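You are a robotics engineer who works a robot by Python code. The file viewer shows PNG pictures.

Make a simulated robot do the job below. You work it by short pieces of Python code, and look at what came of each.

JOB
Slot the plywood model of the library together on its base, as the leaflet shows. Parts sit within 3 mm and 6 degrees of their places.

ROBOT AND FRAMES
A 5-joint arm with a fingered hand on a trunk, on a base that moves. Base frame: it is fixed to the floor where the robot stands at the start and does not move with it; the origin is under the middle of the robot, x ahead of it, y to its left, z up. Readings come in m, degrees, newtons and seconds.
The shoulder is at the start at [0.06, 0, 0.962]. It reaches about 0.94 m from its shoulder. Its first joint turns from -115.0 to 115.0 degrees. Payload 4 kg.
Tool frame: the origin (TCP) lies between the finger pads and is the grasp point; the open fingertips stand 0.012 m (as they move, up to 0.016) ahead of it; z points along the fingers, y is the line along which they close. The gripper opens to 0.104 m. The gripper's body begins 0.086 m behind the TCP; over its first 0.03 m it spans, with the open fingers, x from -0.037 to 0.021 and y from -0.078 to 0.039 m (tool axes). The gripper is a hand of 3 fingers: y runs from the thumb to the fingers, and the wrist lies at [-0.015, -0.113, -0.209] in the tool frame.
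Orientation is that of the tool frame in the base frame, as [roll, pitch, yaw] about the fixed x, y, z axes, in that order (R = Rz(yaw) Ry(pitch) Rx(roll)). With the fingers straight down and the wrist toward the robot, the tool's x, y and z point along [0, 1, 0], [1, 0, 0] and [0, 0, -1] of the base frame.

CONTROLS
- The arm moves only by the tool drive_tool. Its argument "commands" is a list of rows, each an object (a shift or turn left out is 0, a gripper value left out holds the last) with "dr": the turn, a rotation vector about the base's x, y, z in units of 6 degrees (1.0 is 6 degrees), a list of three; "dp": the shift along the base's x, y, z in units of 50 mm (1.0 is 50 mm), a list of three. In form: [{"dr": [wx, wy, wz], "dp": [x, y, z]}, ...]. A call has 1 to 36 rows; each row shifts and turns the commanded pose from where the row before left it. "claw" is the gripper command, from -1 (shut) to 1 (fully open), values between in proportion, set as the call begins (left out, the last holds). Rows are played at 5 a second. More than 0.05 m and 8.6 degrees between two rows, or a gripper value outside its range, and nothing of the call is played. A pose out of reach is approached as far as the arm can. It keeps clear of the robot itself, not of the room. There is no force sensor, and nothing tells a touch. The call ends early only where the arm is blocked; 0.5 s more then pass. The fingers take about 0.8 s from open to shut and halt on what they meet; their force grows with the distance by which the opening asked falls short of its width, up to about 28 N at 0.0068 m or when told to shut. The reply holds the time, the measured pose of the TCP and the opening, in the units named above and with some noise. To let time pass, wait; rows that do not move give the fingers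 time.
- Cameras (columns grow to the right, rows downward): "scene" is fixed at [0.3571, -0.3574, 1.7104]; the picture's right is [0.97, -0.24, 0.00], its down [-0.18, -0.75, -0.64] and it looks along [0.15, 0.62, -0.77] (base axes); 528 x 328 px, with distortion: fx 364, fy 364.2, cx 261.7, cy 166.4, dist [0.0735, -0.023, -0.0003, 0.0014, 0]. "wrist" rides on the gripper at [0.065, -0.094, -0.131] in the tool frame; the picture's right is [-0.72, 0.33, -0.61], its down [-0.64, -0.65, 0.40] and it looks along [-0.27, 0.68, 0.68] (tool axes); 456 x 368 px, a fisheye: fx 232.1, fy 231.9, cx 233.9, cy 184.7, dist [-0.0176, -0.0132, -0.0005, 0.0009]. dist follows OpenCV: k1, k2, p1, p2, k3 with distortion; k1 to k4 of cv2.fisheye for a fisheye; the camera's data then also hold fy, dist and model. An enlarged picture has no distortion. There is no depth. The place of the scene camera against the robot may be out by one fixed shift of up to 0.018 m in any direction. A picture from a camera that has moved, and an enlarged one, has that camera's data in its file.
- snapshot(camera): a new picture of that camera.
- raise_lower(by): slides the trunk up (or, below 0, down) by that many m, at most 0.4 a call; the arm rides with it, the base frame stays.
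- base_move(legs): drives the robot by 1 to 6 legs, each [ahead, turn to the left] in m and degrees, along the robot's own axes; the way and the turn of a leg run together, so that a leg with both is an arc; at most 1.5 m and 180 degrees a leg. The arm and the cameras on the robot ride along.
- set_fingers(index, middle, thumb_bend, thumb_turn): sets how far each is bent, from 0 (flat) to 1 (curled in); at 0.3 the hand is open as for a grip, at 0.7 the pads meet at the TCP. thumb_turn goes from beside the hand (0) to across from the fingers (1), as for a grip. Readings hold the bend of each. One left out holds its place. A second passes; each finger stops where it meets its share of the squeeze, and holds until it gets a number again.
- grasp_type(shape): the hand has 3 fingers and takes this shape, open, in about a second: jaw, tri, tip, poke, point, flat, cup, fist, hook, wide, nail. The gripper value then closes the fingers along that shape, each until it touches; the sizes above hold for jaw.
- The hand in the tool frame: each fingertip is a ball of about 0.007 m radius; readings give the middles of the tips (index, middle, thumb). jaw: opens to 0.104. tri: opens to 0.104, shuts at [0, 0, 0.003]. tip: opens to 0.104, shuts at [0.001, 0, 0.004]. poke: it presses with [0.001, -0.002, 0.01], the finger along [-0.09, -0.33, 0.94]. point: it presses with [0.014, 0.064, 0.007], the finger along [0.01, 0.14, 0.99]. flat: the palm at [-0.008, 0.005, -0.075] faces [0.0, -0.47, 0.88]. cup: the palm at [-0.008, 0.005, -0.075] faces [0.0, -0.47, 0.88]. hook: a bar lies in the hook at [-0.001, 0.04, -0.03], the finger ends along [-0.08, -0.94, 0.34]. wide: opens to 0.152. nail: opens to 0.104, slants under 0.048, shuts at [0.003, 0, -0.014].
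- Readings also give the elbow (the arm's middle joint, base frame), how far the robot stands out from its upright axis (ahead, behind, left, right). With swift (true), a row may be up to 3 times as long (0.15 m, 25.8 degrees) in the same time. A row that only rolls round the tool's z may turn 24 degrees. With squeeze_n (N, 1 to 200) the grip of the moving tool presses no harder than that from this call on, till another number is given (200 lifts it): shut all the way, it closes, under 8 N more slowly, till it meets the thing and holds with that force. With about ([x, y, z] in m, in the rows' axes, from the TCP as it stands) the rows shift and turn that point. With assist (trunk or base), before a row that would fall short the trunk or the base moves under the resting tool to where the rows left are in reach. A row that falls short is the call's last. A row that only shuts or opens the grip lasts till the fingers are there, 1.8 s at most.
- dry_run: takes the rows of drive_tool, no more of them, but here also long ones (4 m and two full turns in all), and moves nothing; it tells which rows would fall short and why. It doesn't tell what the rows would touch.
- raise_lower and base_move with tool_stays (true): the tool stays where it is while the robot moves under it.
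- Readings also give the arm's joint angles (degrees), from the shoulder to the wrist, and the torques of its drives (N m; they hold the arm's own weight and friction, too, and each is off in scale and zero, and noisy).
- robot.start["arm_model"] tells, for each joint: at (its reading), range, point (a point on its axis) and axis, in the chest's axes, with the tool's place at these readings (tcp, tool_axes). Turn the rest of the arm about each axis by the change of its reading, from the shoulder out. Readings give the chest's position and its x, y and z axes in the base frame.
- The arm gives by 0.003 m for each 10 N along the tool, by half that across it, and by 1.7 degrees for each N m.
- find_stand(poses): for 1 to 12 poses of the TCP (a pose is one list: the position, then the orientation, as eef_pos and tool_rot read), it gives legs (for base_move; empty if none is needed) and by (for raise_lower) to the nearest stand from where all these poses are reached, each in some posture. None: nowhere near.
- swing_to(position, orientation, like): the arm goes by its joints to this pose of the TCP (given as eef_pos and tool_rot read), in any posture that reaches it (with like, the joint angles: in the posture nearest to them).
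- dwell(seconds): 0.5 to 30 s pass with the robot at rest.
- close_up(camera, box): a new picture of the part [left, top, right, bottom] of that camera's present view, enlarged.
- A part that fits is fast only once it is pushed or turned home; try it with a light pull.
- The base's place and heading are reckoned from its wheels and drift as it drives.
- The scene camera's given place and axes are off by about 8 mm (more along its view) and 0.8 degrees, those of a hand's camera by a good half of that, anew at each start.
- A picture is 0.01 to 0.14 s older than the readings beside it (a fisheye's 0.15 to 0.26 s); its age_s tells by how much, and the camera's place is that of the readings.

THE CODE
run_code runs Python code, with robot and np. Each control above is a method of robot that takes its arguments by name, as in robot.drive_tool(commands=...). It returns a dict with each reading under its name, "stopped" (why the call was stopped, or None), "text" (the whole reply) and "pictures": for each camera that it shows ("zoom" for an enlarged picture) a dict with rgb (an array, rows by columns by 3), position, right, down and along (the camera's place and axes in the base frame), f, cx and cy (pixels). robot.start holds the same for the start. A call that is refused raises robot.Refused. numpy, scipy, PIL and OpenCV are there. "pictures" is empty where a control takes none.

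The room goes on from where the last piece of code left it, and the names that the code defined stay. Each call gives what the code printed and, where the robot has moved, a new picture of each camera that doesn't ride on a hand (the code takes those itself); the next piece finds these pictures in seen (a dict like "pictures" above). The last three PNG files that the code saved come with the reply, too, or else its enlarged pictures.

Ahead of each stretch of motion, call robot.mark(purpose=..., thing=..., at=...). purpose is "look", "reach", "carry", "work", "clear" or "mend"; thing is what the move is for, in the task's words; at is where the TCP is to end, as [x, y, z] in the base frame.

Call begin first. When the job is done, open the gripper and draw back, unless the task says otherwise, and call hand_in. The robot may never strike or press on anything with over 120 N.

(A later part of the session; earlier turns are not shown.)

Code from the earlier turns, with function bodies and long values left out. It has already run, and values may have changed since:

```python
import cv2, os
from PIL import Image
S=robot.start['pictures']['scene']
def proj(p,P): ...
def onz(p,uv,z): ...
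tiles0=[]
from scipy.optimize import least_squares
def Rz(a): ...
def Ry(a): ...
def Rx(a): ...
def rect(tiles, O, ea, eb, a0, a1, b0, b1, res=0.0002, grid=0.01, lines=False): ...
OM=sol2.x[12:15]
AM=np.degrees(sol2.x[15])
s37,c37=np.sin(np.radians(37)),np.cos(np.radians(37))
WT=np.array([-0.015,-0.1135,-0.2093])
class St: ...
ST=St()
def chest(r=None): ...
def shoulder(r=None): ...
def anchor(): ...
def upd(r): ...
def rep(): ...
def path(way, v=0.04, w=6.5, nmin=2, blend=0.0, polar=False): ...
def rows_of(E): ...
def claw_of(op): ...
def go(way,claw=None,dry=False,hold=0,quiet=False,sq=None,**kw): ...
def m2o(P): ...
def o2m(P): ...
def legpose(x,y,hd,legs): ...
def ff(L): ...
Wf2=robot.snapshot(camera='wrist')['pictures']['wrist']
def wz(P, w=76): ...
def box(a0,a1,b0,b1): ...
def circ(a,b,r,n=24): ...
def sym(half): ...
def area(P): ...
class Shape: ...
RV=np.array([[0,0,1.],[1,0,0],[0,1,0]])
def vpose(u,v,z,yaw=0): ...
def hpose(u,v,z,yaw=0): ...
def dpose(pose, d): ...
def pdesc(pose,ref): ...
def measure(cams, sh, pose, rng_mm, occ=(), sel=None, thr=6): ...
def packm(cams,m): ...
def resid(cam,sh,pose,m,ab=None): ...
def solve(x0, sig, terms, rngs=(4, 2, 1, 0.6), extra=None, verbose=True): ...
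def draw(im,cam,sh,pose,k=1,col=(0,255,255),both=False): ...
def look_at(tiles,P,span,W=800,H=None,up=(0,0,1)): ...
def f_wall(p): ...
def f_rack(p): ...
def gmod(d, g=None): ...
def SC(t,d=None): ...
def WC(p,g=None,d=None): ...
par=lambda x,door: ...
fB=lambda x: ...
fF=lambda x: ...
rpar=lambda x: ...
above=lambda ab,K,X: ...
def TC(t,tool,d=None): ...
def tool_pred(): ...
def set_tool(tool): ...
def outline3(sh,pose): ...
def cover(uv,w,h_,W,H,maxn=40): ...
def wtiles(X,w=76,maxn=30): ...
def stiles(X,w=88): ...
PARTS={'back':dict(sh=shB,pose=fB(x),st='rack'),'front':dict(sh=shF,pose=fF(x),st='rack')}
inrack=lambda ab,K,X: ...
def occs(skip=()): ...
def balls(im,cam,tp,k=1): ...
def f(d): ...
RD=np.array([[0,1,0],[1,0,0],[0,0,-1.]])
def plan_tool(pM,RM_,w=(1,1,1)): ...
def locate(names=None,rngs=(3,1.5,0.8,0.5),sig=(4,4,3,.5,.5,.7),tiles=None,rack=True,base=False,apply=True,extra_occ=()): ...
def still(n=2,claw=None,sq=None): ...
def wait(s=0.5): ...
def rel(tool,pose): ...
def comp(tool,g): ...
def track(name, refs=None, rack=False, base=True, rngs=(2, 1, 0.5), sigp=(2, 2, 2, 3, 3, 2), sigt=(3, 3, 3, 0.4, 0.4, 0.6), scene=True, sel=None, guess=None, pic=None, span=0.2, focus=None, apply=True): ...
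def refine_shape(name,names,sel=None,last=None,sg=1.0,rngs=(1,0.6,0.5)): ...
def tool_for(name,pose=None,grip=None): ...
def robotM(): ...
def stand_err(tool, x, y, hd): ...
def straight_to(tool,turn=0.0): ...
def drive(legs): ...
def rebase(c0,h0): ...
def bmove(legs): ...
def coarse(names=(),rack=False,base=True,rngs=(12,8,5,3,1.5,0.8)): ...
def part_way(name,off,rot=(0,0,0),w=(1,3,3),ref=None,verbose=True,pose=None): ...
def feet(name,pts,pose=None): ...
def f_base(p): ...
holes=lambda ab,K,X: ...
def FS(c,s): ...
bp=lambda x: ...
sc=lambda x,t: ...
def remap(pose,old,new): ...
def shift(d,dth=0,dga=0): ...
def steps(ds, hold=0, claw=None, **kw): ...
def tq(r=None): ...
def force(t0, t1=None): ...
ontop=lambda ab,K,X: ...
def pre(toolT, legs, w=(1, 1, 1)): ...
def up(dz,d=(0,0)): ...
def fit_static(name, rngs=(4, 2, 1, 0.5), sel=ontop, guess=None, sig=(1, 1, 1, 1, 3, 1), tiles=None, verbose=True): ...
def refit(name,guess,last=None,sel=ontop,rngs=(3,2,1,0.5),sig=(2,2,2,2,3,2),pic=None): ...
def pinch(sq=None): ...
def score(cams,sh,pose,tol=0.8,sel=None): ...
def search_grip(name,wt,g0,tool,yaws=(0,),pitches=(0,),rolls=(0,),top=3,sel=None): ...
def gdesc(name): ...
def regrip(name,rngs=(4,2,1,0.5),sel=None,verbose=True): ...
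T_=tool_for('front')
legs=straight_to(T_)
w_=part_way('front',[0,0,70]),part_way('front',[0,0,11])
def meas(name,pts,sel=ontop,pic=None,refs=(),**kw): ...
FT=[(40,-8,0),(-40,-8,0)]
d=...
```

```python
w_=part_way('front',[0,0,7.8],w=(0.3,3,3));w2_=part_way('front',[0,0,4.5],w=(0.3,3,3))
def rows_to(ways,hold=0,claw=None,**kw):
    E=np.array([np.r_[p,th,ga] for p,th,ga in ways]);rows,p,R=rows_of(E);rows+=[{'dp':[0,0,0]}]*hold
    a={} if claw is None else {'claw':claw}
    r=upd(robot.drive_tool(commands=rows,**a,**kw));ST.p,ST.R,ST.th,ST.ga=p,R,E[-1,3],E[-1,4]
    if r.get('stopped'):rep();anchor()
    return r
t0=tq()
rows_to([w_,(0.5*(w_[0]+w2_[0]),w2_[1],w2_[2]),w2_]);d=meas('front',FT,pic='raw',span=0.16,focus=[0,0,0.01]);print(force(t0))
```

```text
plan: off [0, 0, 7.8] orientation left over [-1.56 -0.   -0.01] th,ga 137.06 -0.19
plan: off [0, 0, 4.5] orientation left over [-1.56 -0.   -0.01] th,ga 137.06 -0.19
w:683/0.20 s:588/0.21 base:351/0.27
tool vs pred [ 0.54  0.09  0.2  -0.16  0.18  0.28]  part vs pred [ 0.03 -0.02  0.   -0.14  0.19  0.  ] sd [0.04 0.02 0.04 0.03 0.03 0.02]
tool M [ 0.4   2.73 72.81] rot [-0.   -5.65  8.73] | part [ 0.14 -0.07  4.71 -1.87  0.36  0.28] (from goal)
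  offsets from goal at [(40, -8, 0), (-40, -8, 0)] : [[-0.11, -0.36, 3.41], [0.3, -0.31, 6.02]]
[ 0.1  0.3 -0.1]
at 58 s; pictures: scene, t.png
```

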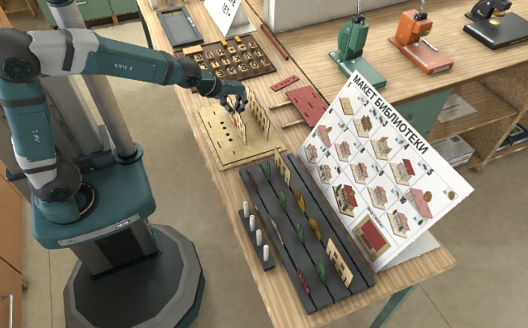

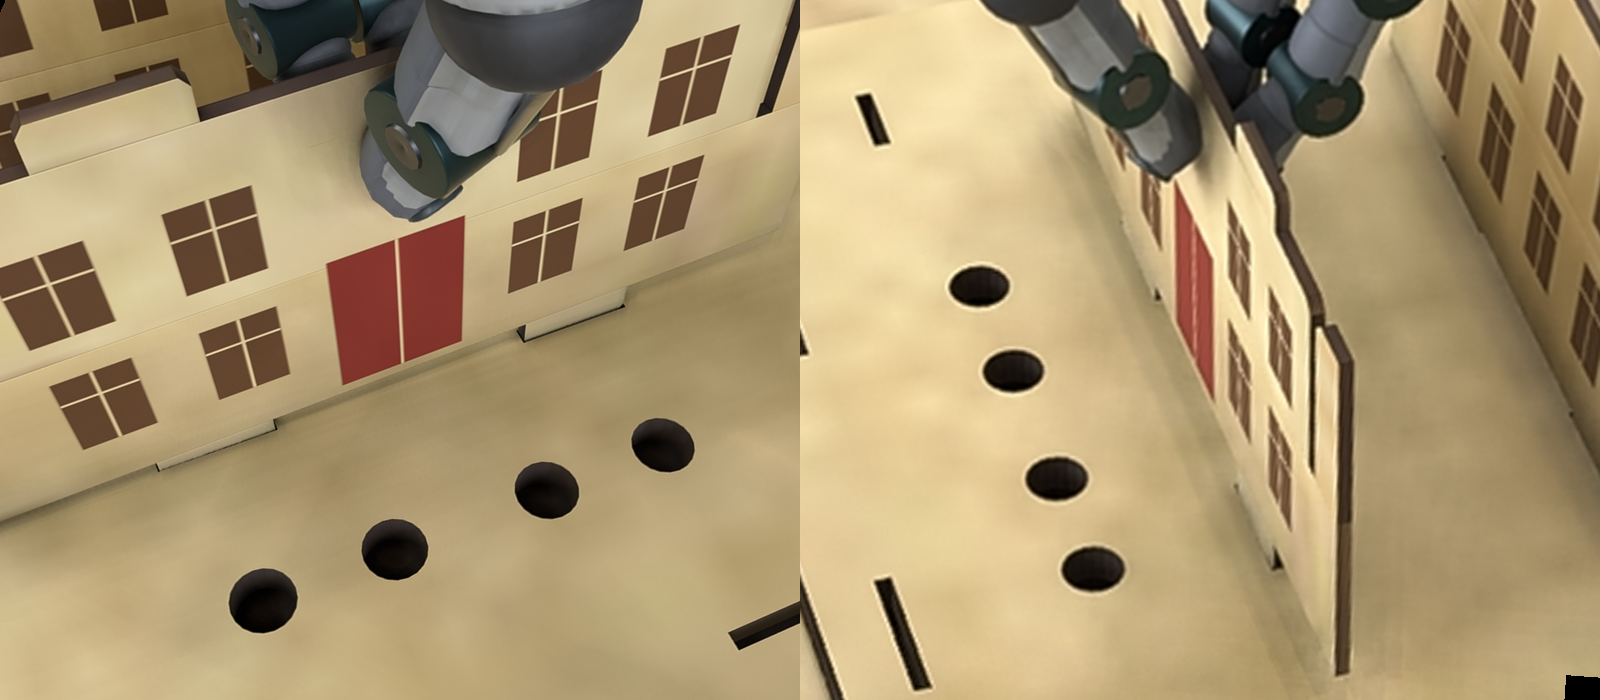

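```python
steps([[0.3,-0.6,-2.2],[1.2,-1.6,-4.4],[2.5,-2.2,-6.3]]);d=meas('front',FT,rngs=(4,2,1,0.5),pic='raw',span=0.2,focus=[0,0,0.03]);print(force(t0))
def f_side(p):
    W,H,sa,sw,sz,c,cz=p['W']/2,p['H'],p['sa'],p['sw']/2,p['sz'],p['c'],p['cz']
    half=[(sa-sw-c,0),(sa-sw,cz),(sa-sw,sz),(sa+sw,sz),(sa+sw,cz),(sa+sw+c,0),(W,0),(W,H)]
    return sym(half),[],[box(x-p['ww']/2,x+p['ww']/2,p[a],p[b]) for x in(-p['w1'],p['w1']) for a,b in(('l0','l1'),('u0','u1'))]
shS=Shape(f_side,dict(W=100,H=80,sa=35,sw=3.55,sz=40,c=2.55,cz=2.55,ww=14,w1=15,l0=13.1,l1=34.4,u0=44.9,u1=64.8),'wood')
for n,v in(('sideR',-543),('sideL',-229)):
    PARTS[n]=dict(sh=shS,pose=dpose(vpose(55.3,v,-8),[0,0,0,0,2.5,0]),st='rack')
    fit_static(n,rngs=(5,3,2,1,0.5),sel=inrack,sig=(0.5,5,0.5,0.2,3,0.3),tiles=tiles0);print(pdesc(PARTS[n]['pose'],vpose(0,0,0)))
c=look_at([SC(t) for t in tiles0],[0.055,-0.41,0.03],0.36,1000,1000);im=c['rgb'].copy()
for n in('sideR','sideL'):draw(im,c,shS,PARTS[n]['pose'])
Image.fromarray(im).save('a.png')
```

```text
w:626/0.24 s:546/0.18 base:353/0.27
tool vs pred [ 0.11  0.38  0.96  0.28 -0.38 -0.36]  part vs pred [ 0.18 -0.21  0.75  1.73  2.68  0.48] sd [0.03 0.02 0.04 0.03 0.03 0.02]
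tool M [ 3.    0.91 67.47] rot [ 0.22 -6.05  8.07] | part [0.18 0.28 0.13 0.13 2.68 0.15] (from goal)
  offsets from goal at [(40, -8, 0), (-40, -8, 0)] : [[-0.3, 0.3, 0.24], [-0.09, 0.3, 0.05]]
[0.1 0.4 3.2]
sideR:382/0.08
sideR moved [ 0.1  -2.22  0.09 -0.06 -2.34  0.07] sd [0.2  0.19 0.44 0.11 0.1  0.06]
[  55.4  -545.22   -7.91   -0.06    0.16    0.06]
sideL:370/0.13
sideL moved [-0.12 -6.28 -0.01 -0.01 -2.4   0.09] sd [0.21 0.39 0.46 0.15 0.11 0.06]
[  55.18 -235.28   -8.01   -0.01    0.1     0.09]
at 59 s; pictures: scene, t.png, a.png
```

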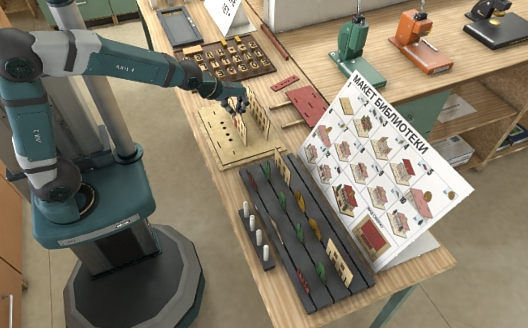

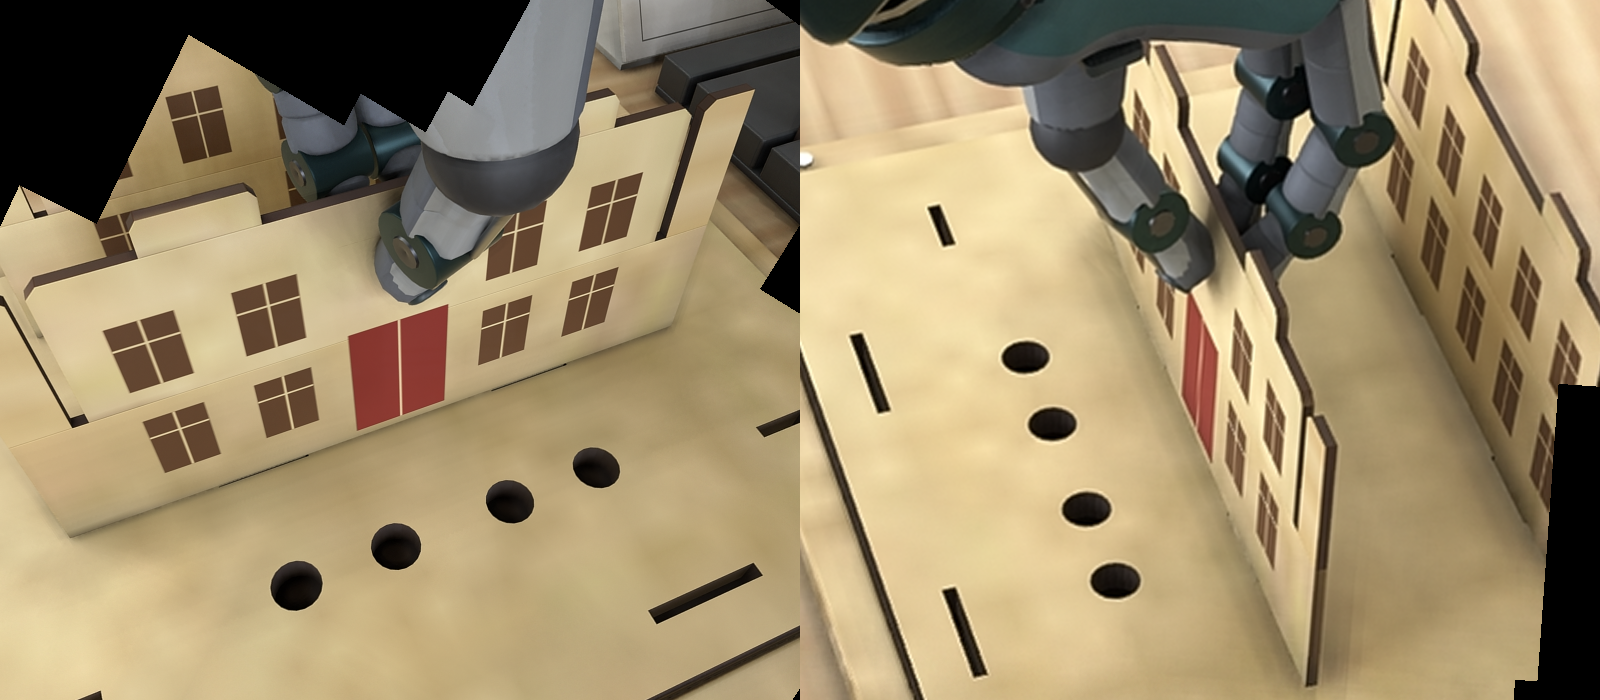

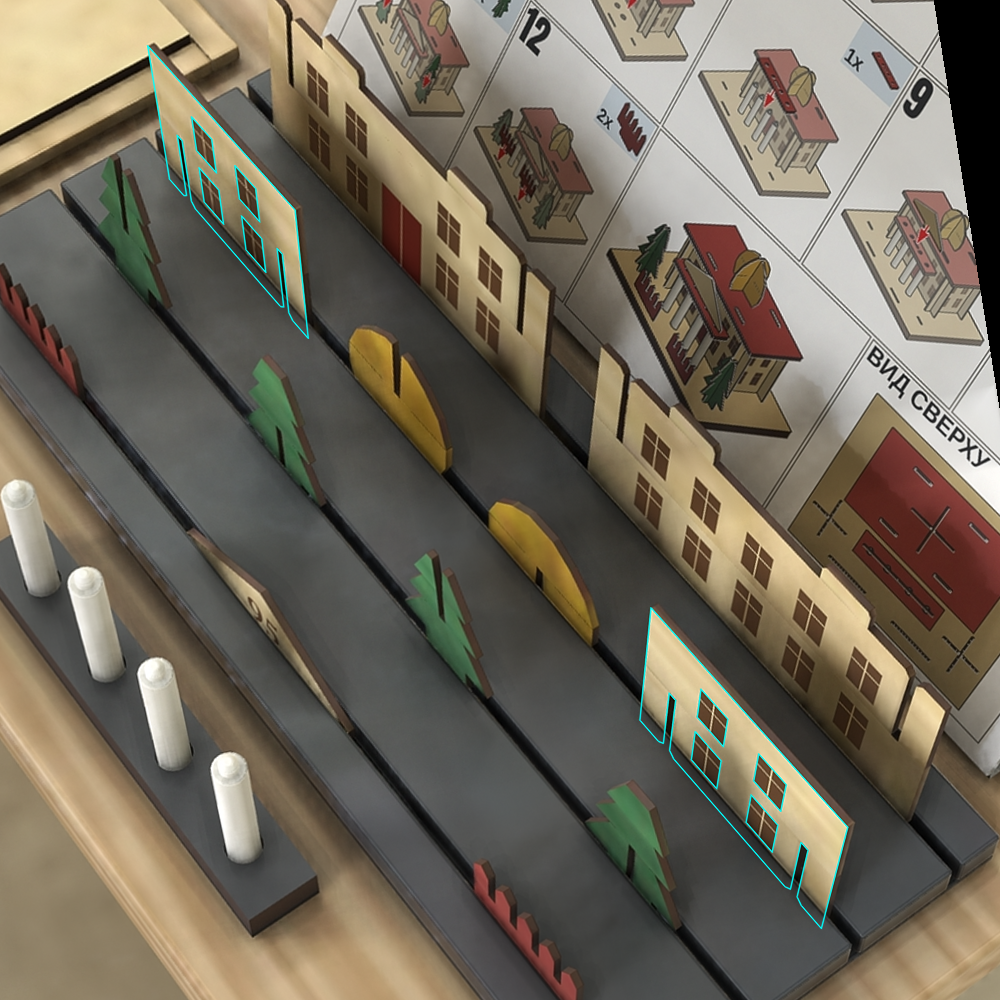

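```python
tool=tool_pred();Rt,pt=tool
ys,zs=np.meshgrid(np.linspace(-0.13,0.07,9),np.linspace(-0.22,0.02,9))
Xh=np.vstack([pt+np.c_[np.full(81,x_),ys.ravel(),zs.ravel()]@Rt.T for x_ in(-0.03,0.06)])
sth=[SC(t) for t in stiles(Xh)];wth=[TC(t,tool) for t in wtiles(Xh[Xh[:,2]<pt[2]+0.12],w=110)]
a=rect(sth,pt+Rt[:,0]*-0.02,Rt[:,1],-Rt[:,2],-0.13,0.08,-0.02,0.2,res=0.00027)
b=rect(wth,pt+Rt[:,0]*0.014,Rt[:,1],-Rt[:,2],-0.13,0.08,-0.02,0.2,res=0.00027)
Image.fromarray(np.hstack([a,b])).save('a.png')
c=look_at(sth,pt+[-0.03,0,0.08],0.3,1000,1000);Image.fromarray(c['rgb']).save('b.png')
HANDPIC=dict(tool=tool,s=sth,w=wth)
```

```text
at 59 s; pictures: a.png, b.png
```

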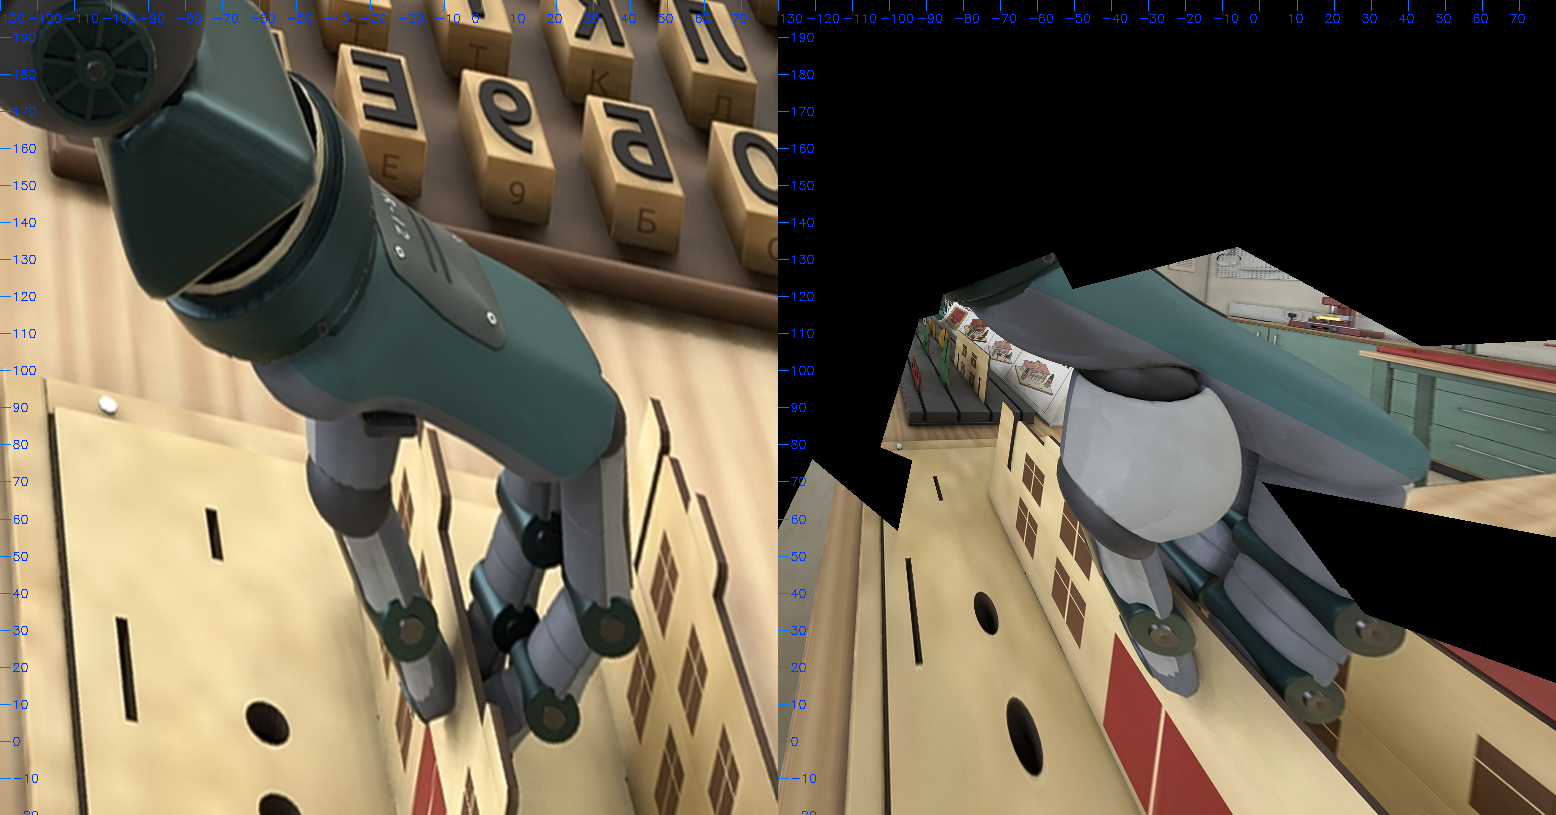

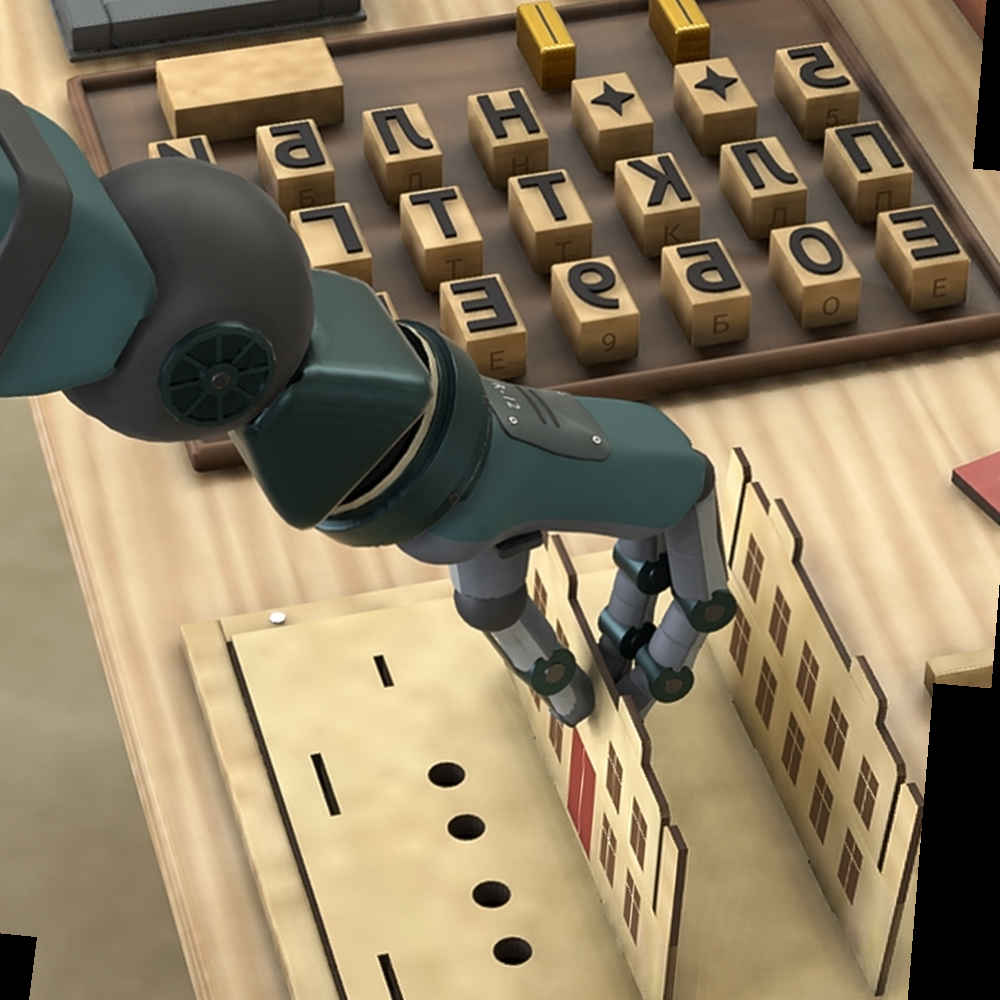

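```python
def hand_spheres(op=0.003):
    e=(op*1000-3)/2  # each side's extra opening
    ch={'index':[(6.5,6+e,4,7),(7.5,18+.75*e,-10-.1*e,7.7),(9,32+.45*e,-32-.1*e,8.5),(10,28,-78,10)],
        'middle':[(-11,6+e,4,7),(-12.5,18+.75*e,-10-.1*e,7.7),(-15,32+.45*e,-32-.1*e,8.5),(-20,28,-78,10)],
        'thumb':[(0.4,-8-e,2.5,8),(1,-21-.75*e,-22,9),(2,-35-.4*e,-55,12),(5,-30,-92,17)],
        'palmA':[(9,26,-84,13),(6,-12,-106,16),(0,-45,-125,22)],'palmB':[(-24,26,-84,13),(-22,-12,-106,16),(-20,-45,-125,22)],
        'wrist':[(-15,-62,-141,37),(-15,-85,-172,40),(-15,-113,-209,43)],'cam':[(68,-102,-139,20),(30,-85,-150,15)]}
    out=[];nm=[]
    for k,c in ch.items():
        c=np.array(c,float)
        for i,(a,b) in enumerate(zip(c[:-1],c[1:])):
            n=int(np.linalg.norm(b[:3]-a[:3])/3)+2;out.append(a+(b-a)*np.linspace(0,1,n)[:,None]);nm+=['%s%d'%(k,i)]*n
    return np.vstack(out),nm
def sdist(sh,pose,X):
    P=sh.polys()[0][0];x=(X-pose[1])@pose[0]*1000;A=P;B=np.roll(P,-1,0);d=B-A
    t=np.clip(((x[:,None,:2]-A)*d).sum(2)/np.maximum((d*d).sum(1),1e-9),0,1);d2=np.linalg.norm(x[:,None,:2]-(A+t[...,None]*d),axis=2).min(1)
    ins=(((A[:,1]>x[:,None,1])!=(B[:,1]>x[:,None,1]))&(x[:,None,0]<(d[:,0]*(x[:,None,1]-A[:,1])/np.where(d[:,1]==0,1e-9,d[:,1])+A[:,0]))).sum(1)%2==1
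    d2=np.where(ins,-d2,d2);dn=np.abs(x[:,2])-sh.t/2
    return np.where((d2<0)&(dn<0),np.maximum(d2,dn),np.hypot(np.maximum(d2,0),np.maximum(dn,0)))
EXTRA={}  # name -> (p0,p1,r) capsules in m
def clear(tool,op=0.003,skip=(),poses={},top=3,verbose=True,floor=True):
    Sp,nm=hand_spheres(op);X=tool[1]+Sp[:,:3]/1000@tool[0].T;res=[]
    def add(n,d):d=d-Sp[:,3];i=d.argmin();res.append((round(float(d[i]),1),n,nm[i]))
    for n,p in PARTS.items():
        if n in skip or (p['st']=='held' and n not in poses):continue
        add(n,sdist(p['sh'],poses.get(n,p['pose']),X))
    for n,(a,b,r) in EXTRA.items():
        if n in skip:continue
        t=np.clip((X-a)@(b-a)/((b-a)@(b-a)),0,1);add(n,(np.linalg.norm(X-(a+t[:,None]*(b-a)),axis=1)-r)*1000)
    if floor:
        inr=(X[:,1]<-0.165)&(X[:,1]>-0.615)&(X[:,0]>-0.06)&(X[:,0]<0.127);inb=(np.abs(X[:,1])<0.14)&(X[:,0]>-0.1)&(X[:,0]<0.11)
        add('floor',X[:,2]*1000-np.where(inr,5.9,np.where(inb,0,-10)))
        inl=(X[:,1]<-0.15)&(X[:,1]>-0.60)&(X[:,2]<0.27);add('leaflet',np.where(inl,(140.4+(X[:,2]*1000+10)*0.555-X[:,0]*1000)*0.874,999))
    res.sort()
    if verbose:print('  clearance',res[:top])
    return res[0][0]
def grasp_tool(pose,a,b,phi=0,dl=-5.4,off=0.0,yaw=0):
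    # tool for pinching an upright plate at (a,b) mm; phi leans the hand in the plate's plane (+: wrist toward -a)
    R=pose[0]@RV.T@Rz(yaw)@Rx(phi)@Ry(dl)@RD
    return (R,pose[1]+pose[0]@np.array([a,b,off])/1000)
def azim(tool):
    a=tool[0]@[0,s37,c37];return np.degrees(np.arctan2(a[1],a[0])),np.degrees(np.arccos(-a[2]))
PARTS['sideL']['goal']=vpose(35,75,0,-90);PARTS['sideR']['goal']=vpose(35,-75,0,-90)
ps={'front':PARTS['front']['goal'],'back':PARTS['back']['goal']}
for phi in(28,32,36,40):
    for a in(6,11):
        t=grasp_tool(PARTS['sideL']['goal'],a,66,phi);print(phi,a,np.round(azim(t),1),end='');clear(t,0.016,skip=['sideL'],poses=ps)
print('platform',[(z,onz(SC(S),[[157,218],[35,245],[145,160]],z-OM[2]).round(3).tolist()) for z in(0.75,0.83)])
print('base',onz(SC(S),[[205,275],[200,300],[185,240],[170,325],[65,290]],0.2-OM[2]).round(3).tolist())
```

```text
28 6 [-62.8  49.3]  clearance [(0.5, 'front', 'middle2'), (13.4, 'back', 'index0'), (51.4, 'floor', 'middle0')]
28 11 [-62.8  49.3]  clearance [(4.5, 'front', 'middle2'), (8.4, 'back', 'index0'), (51.4, 'floor', 'middle0')]
32 6 [-59.9  51.2]  clearance [(-2.5, 'front', 'middle2'), (13.5, 'back', 'index0'), (50.8, 'floor', 'middle0')]
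32 11 [-59.9  51.2]  clearance [(1.3, 'front', 'middle2'), (8.5, 'back', 'index0'), (50.8, 'floor', 'middle0')]
36 6 [-57.2  53.3]  clearance [(-5.5, 'front', 'middle2'), (13.6, 'back', 'index0'), (50.3, 'floor', 'middle0')]
36 11 [-57.2  53.3]  clearance [(-1.8, 'front', 'middle2'), (8.6, 'back', 'index0'), (50.3, 'floor', 'middle0')]
40 6 [-54.9  55.5]  clearance [(-7.7, 'front', 'middle2'), (13.7, 'back', 'index0'), (49.8, 'floor', 'middle0')]
40 11 [-54.9  55.5]  clearance [(-5.2, 'front', 'middle2'), (8.7, 'back', 'index0'), (49.8, 'floor', 'middle0')]
platform [(0.75, [[-0.318, -0.153, -0.121], [-0.651, -0.106, -0.121], [-0.306, 0.093, -0.121]]), (0.83, [[-0.312, -0.209, -0.041], [-0.618, -0.166, -0.041], [-0.301, 0.017, -0.041]])]
base [[-0.23, -0.131, -0.671], [-0.279, -0.224, -0.671], [-0.266, 0.064, -0.671], [-0.413, -0.27, -0.671], [-0.776, 0.037, -0.671]]
at 59 s; pictures: none, as the robot has not moved
```

```python
g00=St();g00.o=OM;g00.a=AM
def floor_map(cams,z=-0.8715):
    us=np.arange(1.2,-1.3,-0.004);vs=np.arange(2.0,-3.0,-0.004);Gd=np.zeros((len(us),len(vs),3));Gd[...,0]=us[:,None];Gd[...,1]=vs;Gd[...,2]=z
    ims=[]
    for c in cams:
        d=Gd.reshape(-1,3)-c['position'];ok=(d@c['along']/np.linalg.norm(d,axis=1)>0.3).reshape(Gd.shape[:2])
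        uv=proj(c,Gd.reshape(-1,3)).reshape(*Gd.shape[:2],2).astype(np.float32)
        im=cv2.remap(c['rgb'],uv[...,0],uv[...,1],cv2.INTER_CUBIC)*ok[...,None].astype(np.uint8);im=np.ascontiguousarray(im)
        for u in np.arange(-1,1.1,0.5):
            y=int((1.2-u)/0.004);cv2.line(im,(0,y),(im.shape[1],y),(0,120,255),1);cv2.putText(im,'%.1f'%u,(2,y-2),0,0.45,(255,255,0),1)
        for v in np.arange(-2.5,2,0.5):
            x_=int((2-v)/0.004);cv2.line(im,(x_,0),(x_,im.shape[0]),(0,120,255),1);cv2.putText(im,'%.1f'%v,(x_+2,14),0,0.45,(255,255,0),1)
        ims.append(im)
    return np.vstack(ims)
Wn=robot.snapshot(camera='wrist')['pictures']['wrist']
Image.fromarray(floor_map([WC(Wf2,g00),TC(Wn,tool_pred())])).save('a.png')
```

```text
at 59 s; pictures: a.png
```

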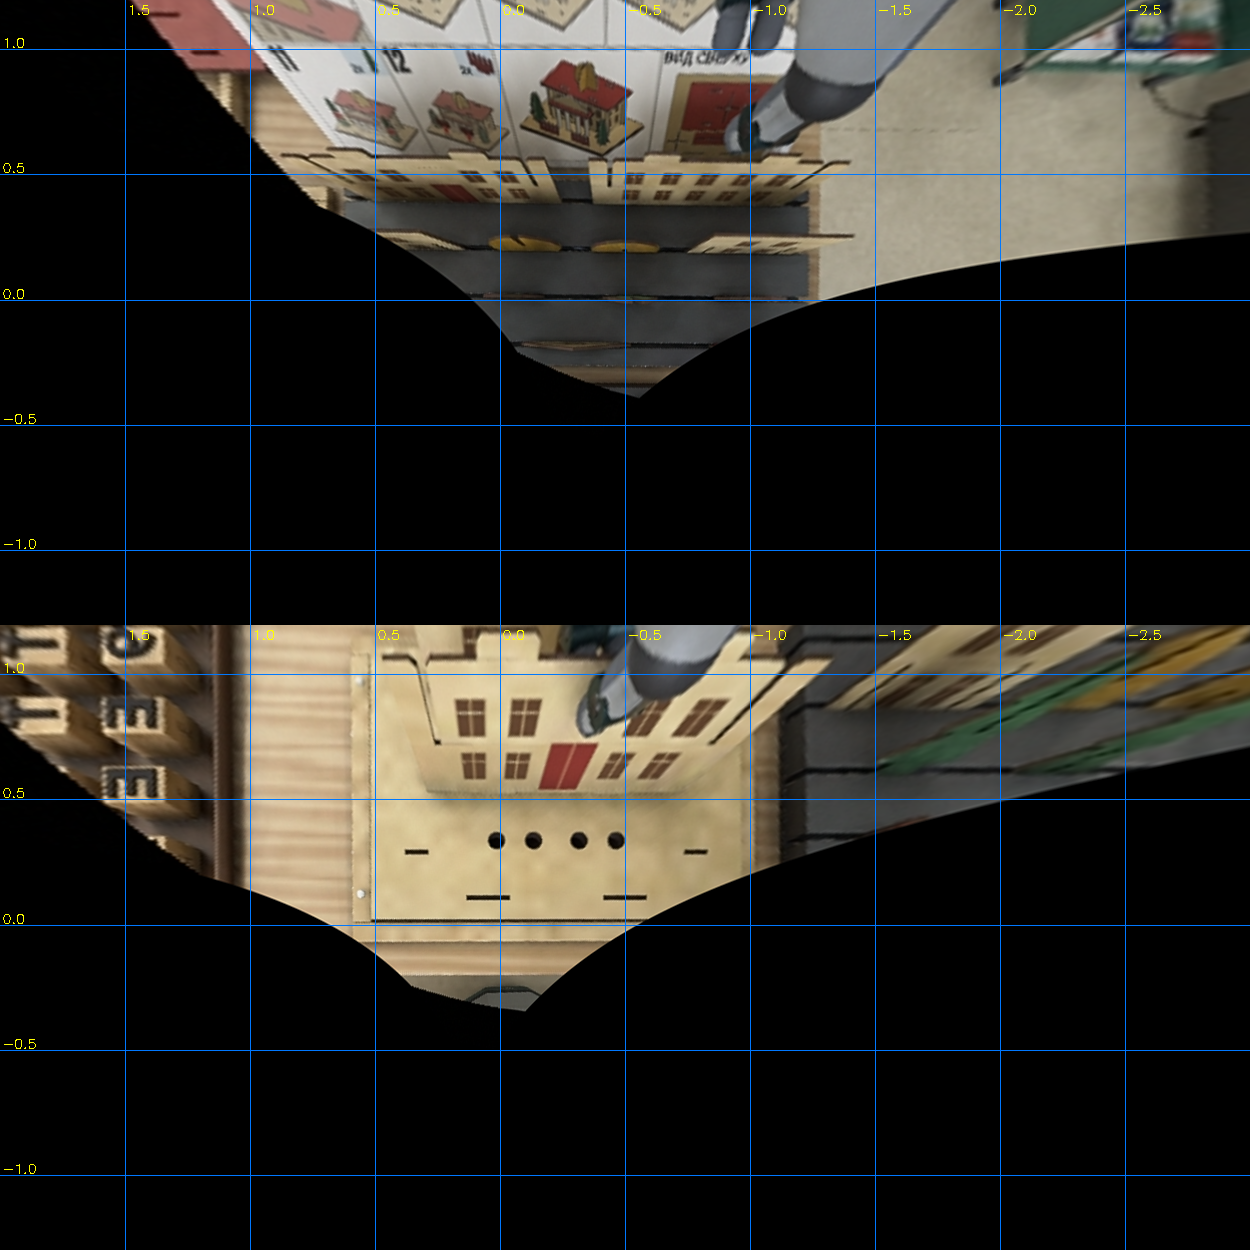

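```python
LEGS_T=np.array([[-0.088,-0.592],[-0.088,1.53]])
def sweep(p0,legs,n=12):
    out=[];p=tuple(p0)
    for L,t in legs:
        for s in np.linspace(0,1,n+1)[1:]:out.append(legpose(*p,[(L*s,t*s)]))
        p=out[-1]
    return np.array(out)
PLAT=np.array([[0.17,0.17],[0.12,0.21],[-0.12,0.21],[-0.29,0.15],[0.17,-0.17],[-0.29,-0.15]])
def margins(Ps):
    dl=np.min(np.linalg.norm(Ps[:,None,:2]-LEGS_T,axis=2),1)-0.355
    a=np.radians(Ps[:,2]);us=Ps[:,:1]+np.cos(a)[:,None]*PLAT[:,0]-np.sin(a)[:,None]*PLAT[:,1]
    return dl,-0.131-us.max(1),Ps[:,0]+0.66
def plan_base(tool,reach=(0.36,0.62),pref=None,hd_pref=-90,jmax=107,two=False,err_fn=None,verbose=True):
    p0=robotM();best=None
    def F(z,n):
        legs=[(z[2*i],z[2*i+1]*100) for i in range(n)];Ps=sweep(p0,legs);e,r,j=stand_err(tool,*Ps[-1]);dl,dt,db=margins(Ps);hg=lambda v:np.maximum(v,0)
        if err_fn:e=err_fn(Ps[-1])
        m0=[m[0] for m in margins(np.array([p0]))]
        return np.r_[e*20,hg(r-reach[1])*1000,hg(reach[0]-r)*1000,hg(abs(j)-jmax)*5,hg(min(0.05,m0[0])-dl)*200,hg(min(0.04,m0[1])-dt)*300,hg(-db)*200,[t/25 for L,t in legs],[L*0.5 for L,t in legs],(Ps[-1,2]-hd_pref)/25,0 if pref is None else (r-pref)*15]
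    w=tool[1]+tool[0]@WT;az=np.radians(azim(tool)[0]);L0=-(w[1]-np.tan(az)*(w[0]+0.47)+0.06-p0[1])
    for n in((2,) if two else (1,2)):
        for st in([[L0,0]] if n==1 else [[L0/2,0,L0/2,0],[L0*0.8,0,L0*0.2,0.1],[L0/2,-0.2,L0/2,0.2],[L0/2,0.2,L0/2,-0.2]]):
            s=least_squares(F,st,args=(n,));c=s.cost+(0.6 if n==2 else 0)
            if best is None or c<best[0]:best=(c,[(s.x[2*i],s.x[2*i+1]*100) for i in range(n)])
    legs=best[1];Ps=sweep(p0,legs)
    if verbose:print('legs',np.round(legs,3).tolist(),'cost %.2f'%best[0],'from',np.round(p0,3),'to',Ps[-1].round(3),'err,reach,J1',np.round(stand_err(tool,*Ps[-1]),3),'margins leg/table/back',[round(float(m.min()),3) for m in margins(Ps)])
    return legs
def trunk(by):
    z0=chest()[0][2];r=upd(robot.raise_lower(by=float(by)));dz=chest()[0][2]-z0;ST.p=ST.p+[0,0,by];ST.sh=shoulder();print('trunk',round(dz,4));rep()
def release(name,op=0.025,n=2):
    robot.mark(purpose='clear',thing=name,at=[float(a) for a in up(60)[0]]);still(n,claw=claw_of(op))
def swept_clear(legs,op=0.02,name=None,n=25):
    # clearance of the hand (and lowest point of the held part) while the base drives
    p0=robotM();t0_=tool_pred();m=[]
    for P in sweep(p0,legs,n):
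        Rr=Rz(P[2]-p0[2]);t=(Rr@t0_[0],np.array([P[0],P[1],0])+Rr@(t0_[1]-[p0[0],p0[1],0]));m.append((clear(t,op,verbose=False),t[1].round(3).tolist()))
    print('  least clearance on the drive',min(m),'largest u',max(a[1][0] for a in m));return min(m)[0]
release('front wall');PARTS['front']['st']='placed'
trunk(0.11);wait()
PARTS['front']['pose']=dpose(PARTS['front']['goal'],[0.3,0,0,0,5,0])
tool=locate([],rack=False,base=True)
track('front',refs=[],rngs=(6,4,2,1,0.5),sel=ontop,pic=True,focus=[0.03,0,0.04],span=0.25)
track('back',refs=[],rngs=(3,2,1,0.5),sel=ontop)
gS=grasp_tool(PARTS['sideL']['pose'],9,66,33);print(azim(gS));clear(gS,0.02,skip=['sideL'])
legs=plan_base(gS,pref=0.5)
```

```text
trunk 0.1097
t 62.3 p [0.4908 0.4741 1.0491] dp(mm) [ 0.7   2.58 -1.5 ] dR [-0.15 -0.1   0.34] open 0.0262 J [-96.8, 5.5, 117.3, 14.2, -0.4] tq [-0.21, -13.12, -8.3, -0.61, -0.08] chest [-0.0182, 0.375, 1.0716]
base:762/0.08
tool moved vs prediction [-0.52  0.29 -1.38 -0.23 -0.09 -0.08] sd [0.17 0.16 0.06 0.05 0.06 0.01] 
 tool in M [  2.48   1.2  176.08] rot [-0.03 -6.12  8.01]
w:658/0.21 s:721/0.16 base:403/0.21
tool vs pred [ 0.48 -0.44  0.02  0.17  0.16  0.04]  part vs pred [ 0.1   0.11 -0.08 -0.    1.17 -0.05] sd [0.04 0.04 0.09 0.06 0.04 0.02]
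tool M [  2.97   0.76 176.1 ] rot [ 0.15 -5.98  8.04] | part [ 0.4   0.11 -0.08  0.    6.17 -0.05] (from goal)
w:585/0.19 s:742/0.12 base:403/0.19
tool vs pred [-0.12 -0.17 -0.15  0.03 -0.05  0.  ]  part vs pred [0.06 0.36 0.05 0.24 0.08 0.05] sd [0.05 0.06 0.08 0.07 0.05 0.02]
tool M [  2.84   0.59 175.95] rot [ 0.17 -6.02  8.04] | part [ 0.5  -0.66 -0.15  0.02  6.13 -0.07] (from goal)
(np.float64(30.932832438482635), np.float64(51.64119505542236))
  clearance [(36.9, 'floor', 'middle0'), (81.0, 'leaflet', 'middle1'), (121.8, 'back', 'index0')]
legs [[0.683, 1.879], [-0.168, 10.849]] cost 0.93 from [ -0.514  -0.025 -88.687] to [ -0.512  -0.542 -75.958] err,reach,J1 [   0.       0.491 -107.002] margins leg/table/back [0.05, 0.138, 0.148]
at 63 s; pictures: scene, t.png
```

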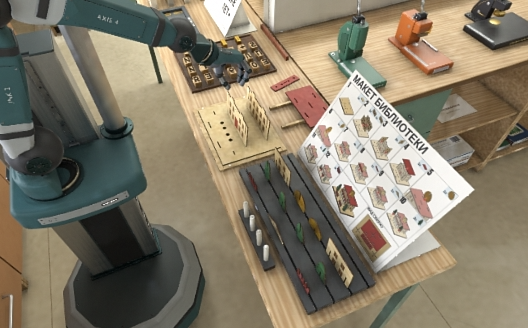

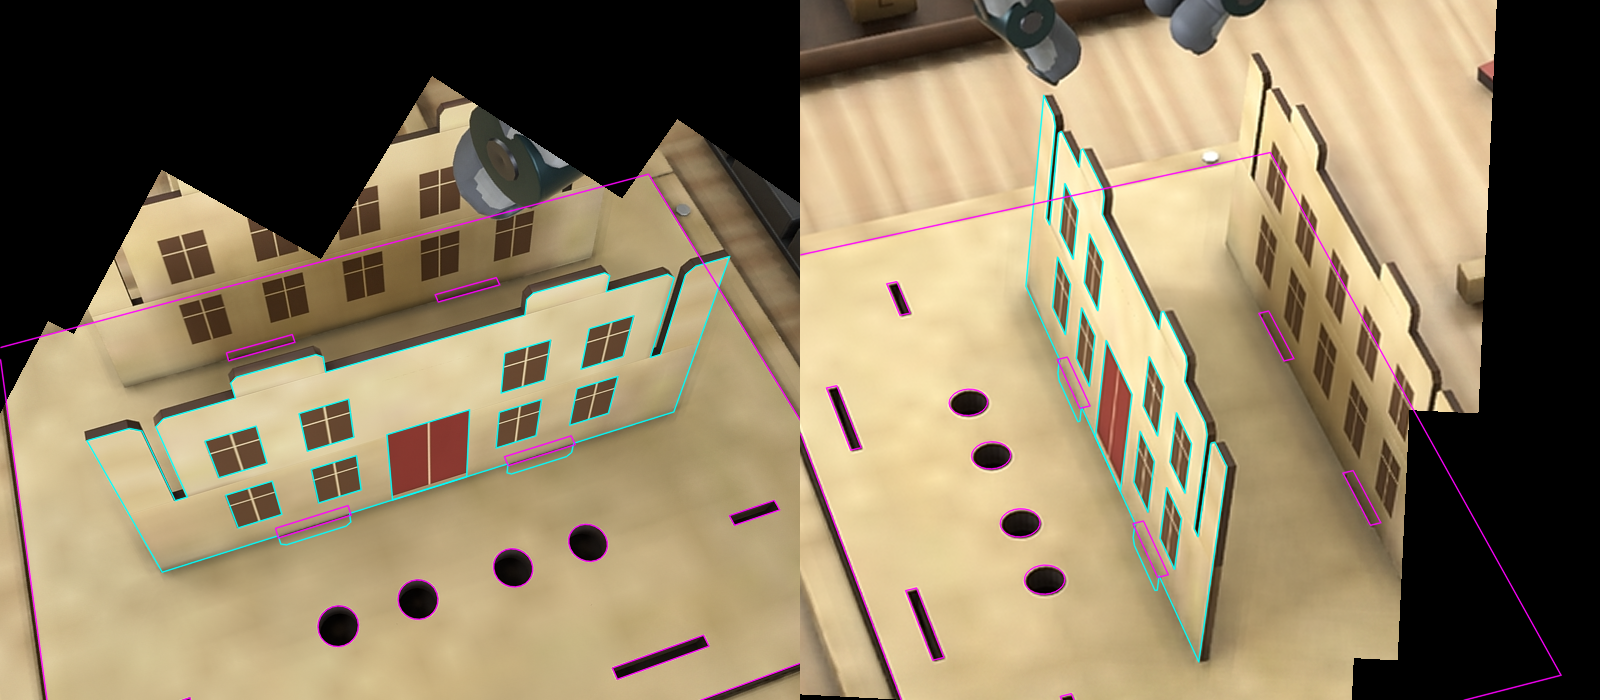

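```python
def plan_base(tool,reach=(0.36,0.62),pref=None,hd_pref=-90,jmax=107,two=False,err_fn=None,verbose=True):
    p0=robotM();best=None;m0=[m[0] for m in margins(np.array([p0]))];hg=lambda v:np.maximum(v,0)
    def F(z,n):
        legs=[(z[2*i],z[2*i+1]*100) for i in range(n)];Ps=sweep(p0,legs);e,r,j=stand_err(tool,*Ps[-1]);dl,dt,db=margins(Ps)
        if err_fn:e=err_fn(Ps[-1])
        return np.r_[e*20,hg(r-reach[1])*1000,hg(reach[0]-r)*1000,hg(abs(j)-jmax)*5,hg(min(0.04,m0[0])-dl)*200,hg(min(0.04,m0[1])-dt)*300,hg(-db)*200,[t/25 for L,t in legs],[L*0.5 for L,t in legs],(Ps[-1,2]-hd_pref)/25,0 if pref is None else (r-pref)*15,hg(-z[0]*z[2])*60 if n==2 else 0]
    w=tool[1]+tool[0]@WT;az=np.radians((azim(tool)[0]+90)%180-90);L0=-(w[1]-np.tan(az)*(w[0]+0.47)+0.06-p0[1])
    for n in((2,) if two else (1,2)):
        for st in([[L0,0]] if n==1 else [[L0/2,0,L0/2,0],[L0*0.8,0,L0*0.2,0.1],[L0/2,-0.2,L0/2,0.2],[L0/2,0.2,L0/2,-0.2]]):
            s=least_squares(F,st,args=(n,));c=s.cost+(0.6 if n==2 else 0)
            if best is None or c<best[0]:best=(c,[(s.x[2*i] if abs(s.x[2*i])>0.004 or n==1 else 0.0,s.x[2*i+1]*100) for i in range(n)])
    legs=best[1];Ps=sweep(p0,legs)
    if verbose:print('legs',np.round(legs,3).tolist(),'cost %.2f'%best[0],'from',np.round(p0,3),'to',Ps[-1].round(3),'err,reach,J1',np.round(stand_err(tool,*Ps[-1]),3),'margins leg/table/back',[round(float(m.min()),3) for m in margins(Ps)])
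    return legs
legs=plan_base(gS,pref=0.48)
hov=(gS[0],gS[1]+[0,0,0.075])
robot.mark(purpose='reach',thing='side wall',at=[float(a) for a in m2o(gS[1])])
w_=pre(hov,legs);print(w_,o2m(w_[0]))
go([w_],polar=True)
if swept_clear(legs)>12:
    bmove(legs)
    tool=coarse(['sideL','front'],rack=True,base=True)
    pose=track('sideL',refs=['front'],rack=True,base=True,sel=inrack,pic=True,focus=[0.055,-0.235,0.04],span=0.25)
```

```text
legs [[0.506, 2.249], [0.0, 10.48]] cost 0.90 from [ -0.514  -0.025 -88.687] to [ -0.492  -0.53  -75.958] err,reach,J1 [  -0.025    0.468 -107.027] margins leg/table/back [0.054, 0.128, 0.147]
(array([0.553 , 0.6323, 1.0076]), np.float64(128.41037120926086), np.float64(44.16132898607735)) [0.0873 0.1512 0.133 ]
8 rows; would fall short: row 6, 7, 8 (row 6: the arm would meet the robot's body; short by 0.027 m and 6.0 degrees; the last pose is in reach with the trunk moved by 0.2 m; with assist the robot looks for a place from which the rows are in reach)
fingertips at the last pose, as now bent (base frame): [[0.573, 0.639, 1.007], [0.572, 0.625, 0.998], [0.534, 0.638, 1.003]]
Traceback (most recent call last):
  File "code50", line 20, in <module>
    go([w_],polar=True)
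    ~~^^^^^^^^^^^^^^^^^
  File "code11", line 69, in go
    if not dry: raise RuntimeError('not in reach')
                ^^^^^^^^^^^^^^^^^^^^^^^^^^^^^^^^^^
RuntimeError: not in reach
at 63 s; pictures: scene
```

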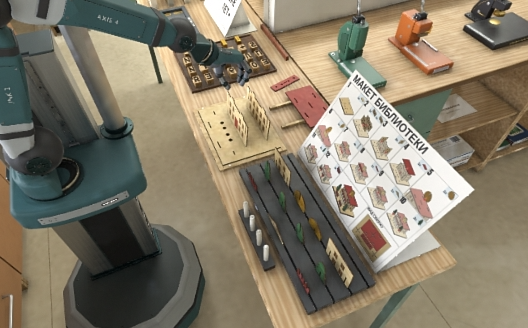

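```python
legs=plan_base(gS,pref=0.48,jmax=99)
w_=pre(hov,legs);print(w_,o2m(w_[0]))
go([w_],polar=True)
if swept_clear(legs)>12:
    bmove(legs)
    tool=coarse(['sideL','front'],rack=True,base=True)
    pose=track('sideL',refs=['front'],rack=True,base=True,sel=inrack,pic=True,focus=[0.055,-0.235,0.04],span=0.25)
```

```text
legs [[0.504, 2.563], [0.0, 18.165]] cost 1.35 from [ -0.514  -0.025 -88.687] to [ -0.491  -0.528 -67.96 ] err,reach,J1 [ -0.116   0.458 -99.119] margins leg/table/back [0.053, 0.12, 0.147]
(array([0.5815, 0.5486, 1.0076]), np.float64(128.42820527162684), np.float64(44.19692767240687)) [0.104  0.0643 0.133 ]
t 65.1 p [0.5799 0.5492 1.0052] dp(mm) [-1.59  0.64 -2.44] dR [-0.17 -0.3   0.5 ] open 0.0262 J [-99.3, 22.9, 108.5, -3.2, 43.9] tq [-0.64, -17.39, -7.77, -0.89, -0.12] chest [-0.018, 0.3751, 1.0716]
  least clearance on the drive (35.3, [0.105, 0.026, 0.133]) largest u 0.122
base planned [ -0.4909  -0.5283 -67.9596] reckoned [ -0.4906  -0.5328 -68.2338]
t 69.7 p [0.5744 0.2493 1.0056] dp(mm) [-1.58  2.08 -2.04] dR [-0.05 -0.34  0.44] open 0.0262 J [-99.3, 22.8, 108.6, -3.2, 43.8] tq [0.06, -17.16, -7.7, -0.81, -0.14] chest [0.0749, -0.1248, 1.0713]
sideL:380/0.26 front:827/0.27 rack:622/0.82 base:841/0.27
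tool moved vs prediction [-3.35  0.77  0.04 -0.04 -0.    0.01] sd [0.04 0.03 0.06 0.02 0.02 0.01] 
 tool in M [  53.62 -232.65  133.04] rot [32.92 -5.13 -1.71]
w:380/0.14 s:290/0.14 front:829/0.33 rack:438/0.88 base:400/0.27
tool vs pred [ 0.18  0.27 -0.19 -0.01  0.08 -0.  ]  part vs pred [-0.04  0.34 -0.03  0.11  0.06  0.02] sd [0.07 0.13 0.21 0.06 0.06 0.04]
tool M [  53.8  -232.37  132.85] rot [32.9  -5.06 -1.74] | part [  20.14 -309.94   -8.03    0.2     0.05   90.11] (from goal)
at 70 s; pictures: scene, t.png
```

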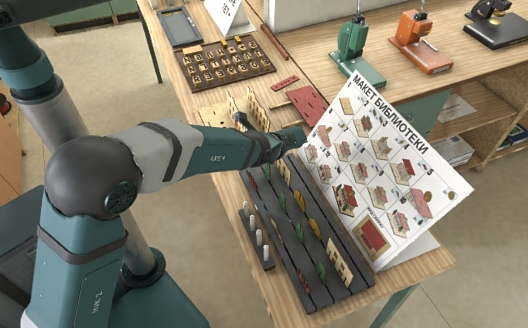

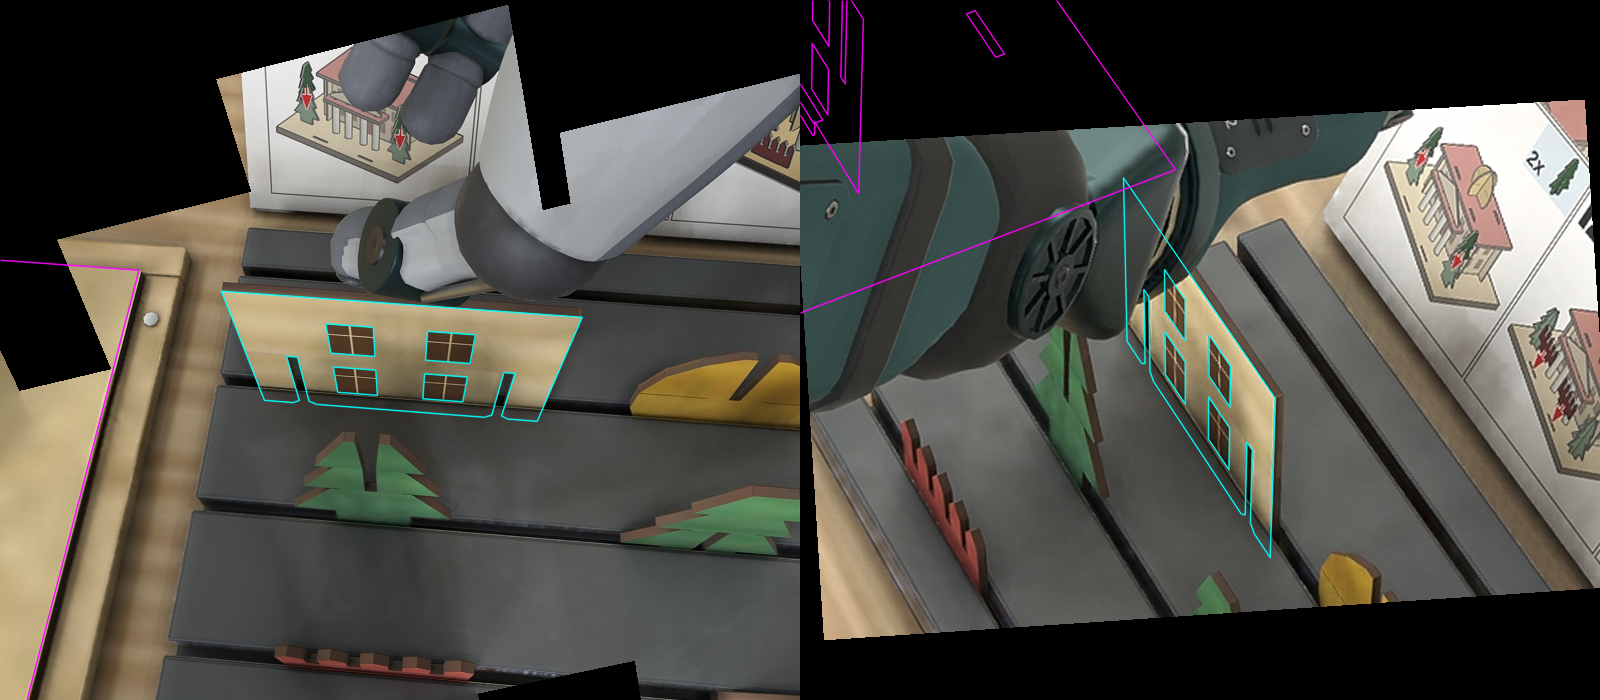

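```python
tool=tool_pred()
ug,vg=np.meshgrid(np.linspace(-0.1,0.07,12),np.linspace(-0.47,-0.18,16))
wtA=wtiles(np.vstack([np.c_[ug.ravel(),vg.ravel(),np.full(ug.size,z)] for z in(0.005,0.06)]),maxn=40);VA=(tool,wtA)
T0=[SC(t) for t in tiles0];WA=[TC(t,tool) for t in wtA]
Image.fromarray(np.vstack([rect(T0,[0.0088,0,0],[0,-1,0],[0,0,1],0.19,0.58,-0.005,0.095,res=0.00025,grid=0.005*2),rect(WA,[0.0088,0,0],[0,-1,0],[0,0,1],0.19,0.58,-0.005,0.095,res=0.00025),
 rect(T0,[0.0538,0,0],[0,-1,0],[0,0,1],0.19,0.58,-0.005,0.075,res=0.00025),rect(WA,[0.0538,0,0],[0,-1,0],[0,0,1],0.19,0.58,-0.005,0.075,res=0.00025)])).save('a.png')
```

```text
at 70 s; pictures: a.png
```

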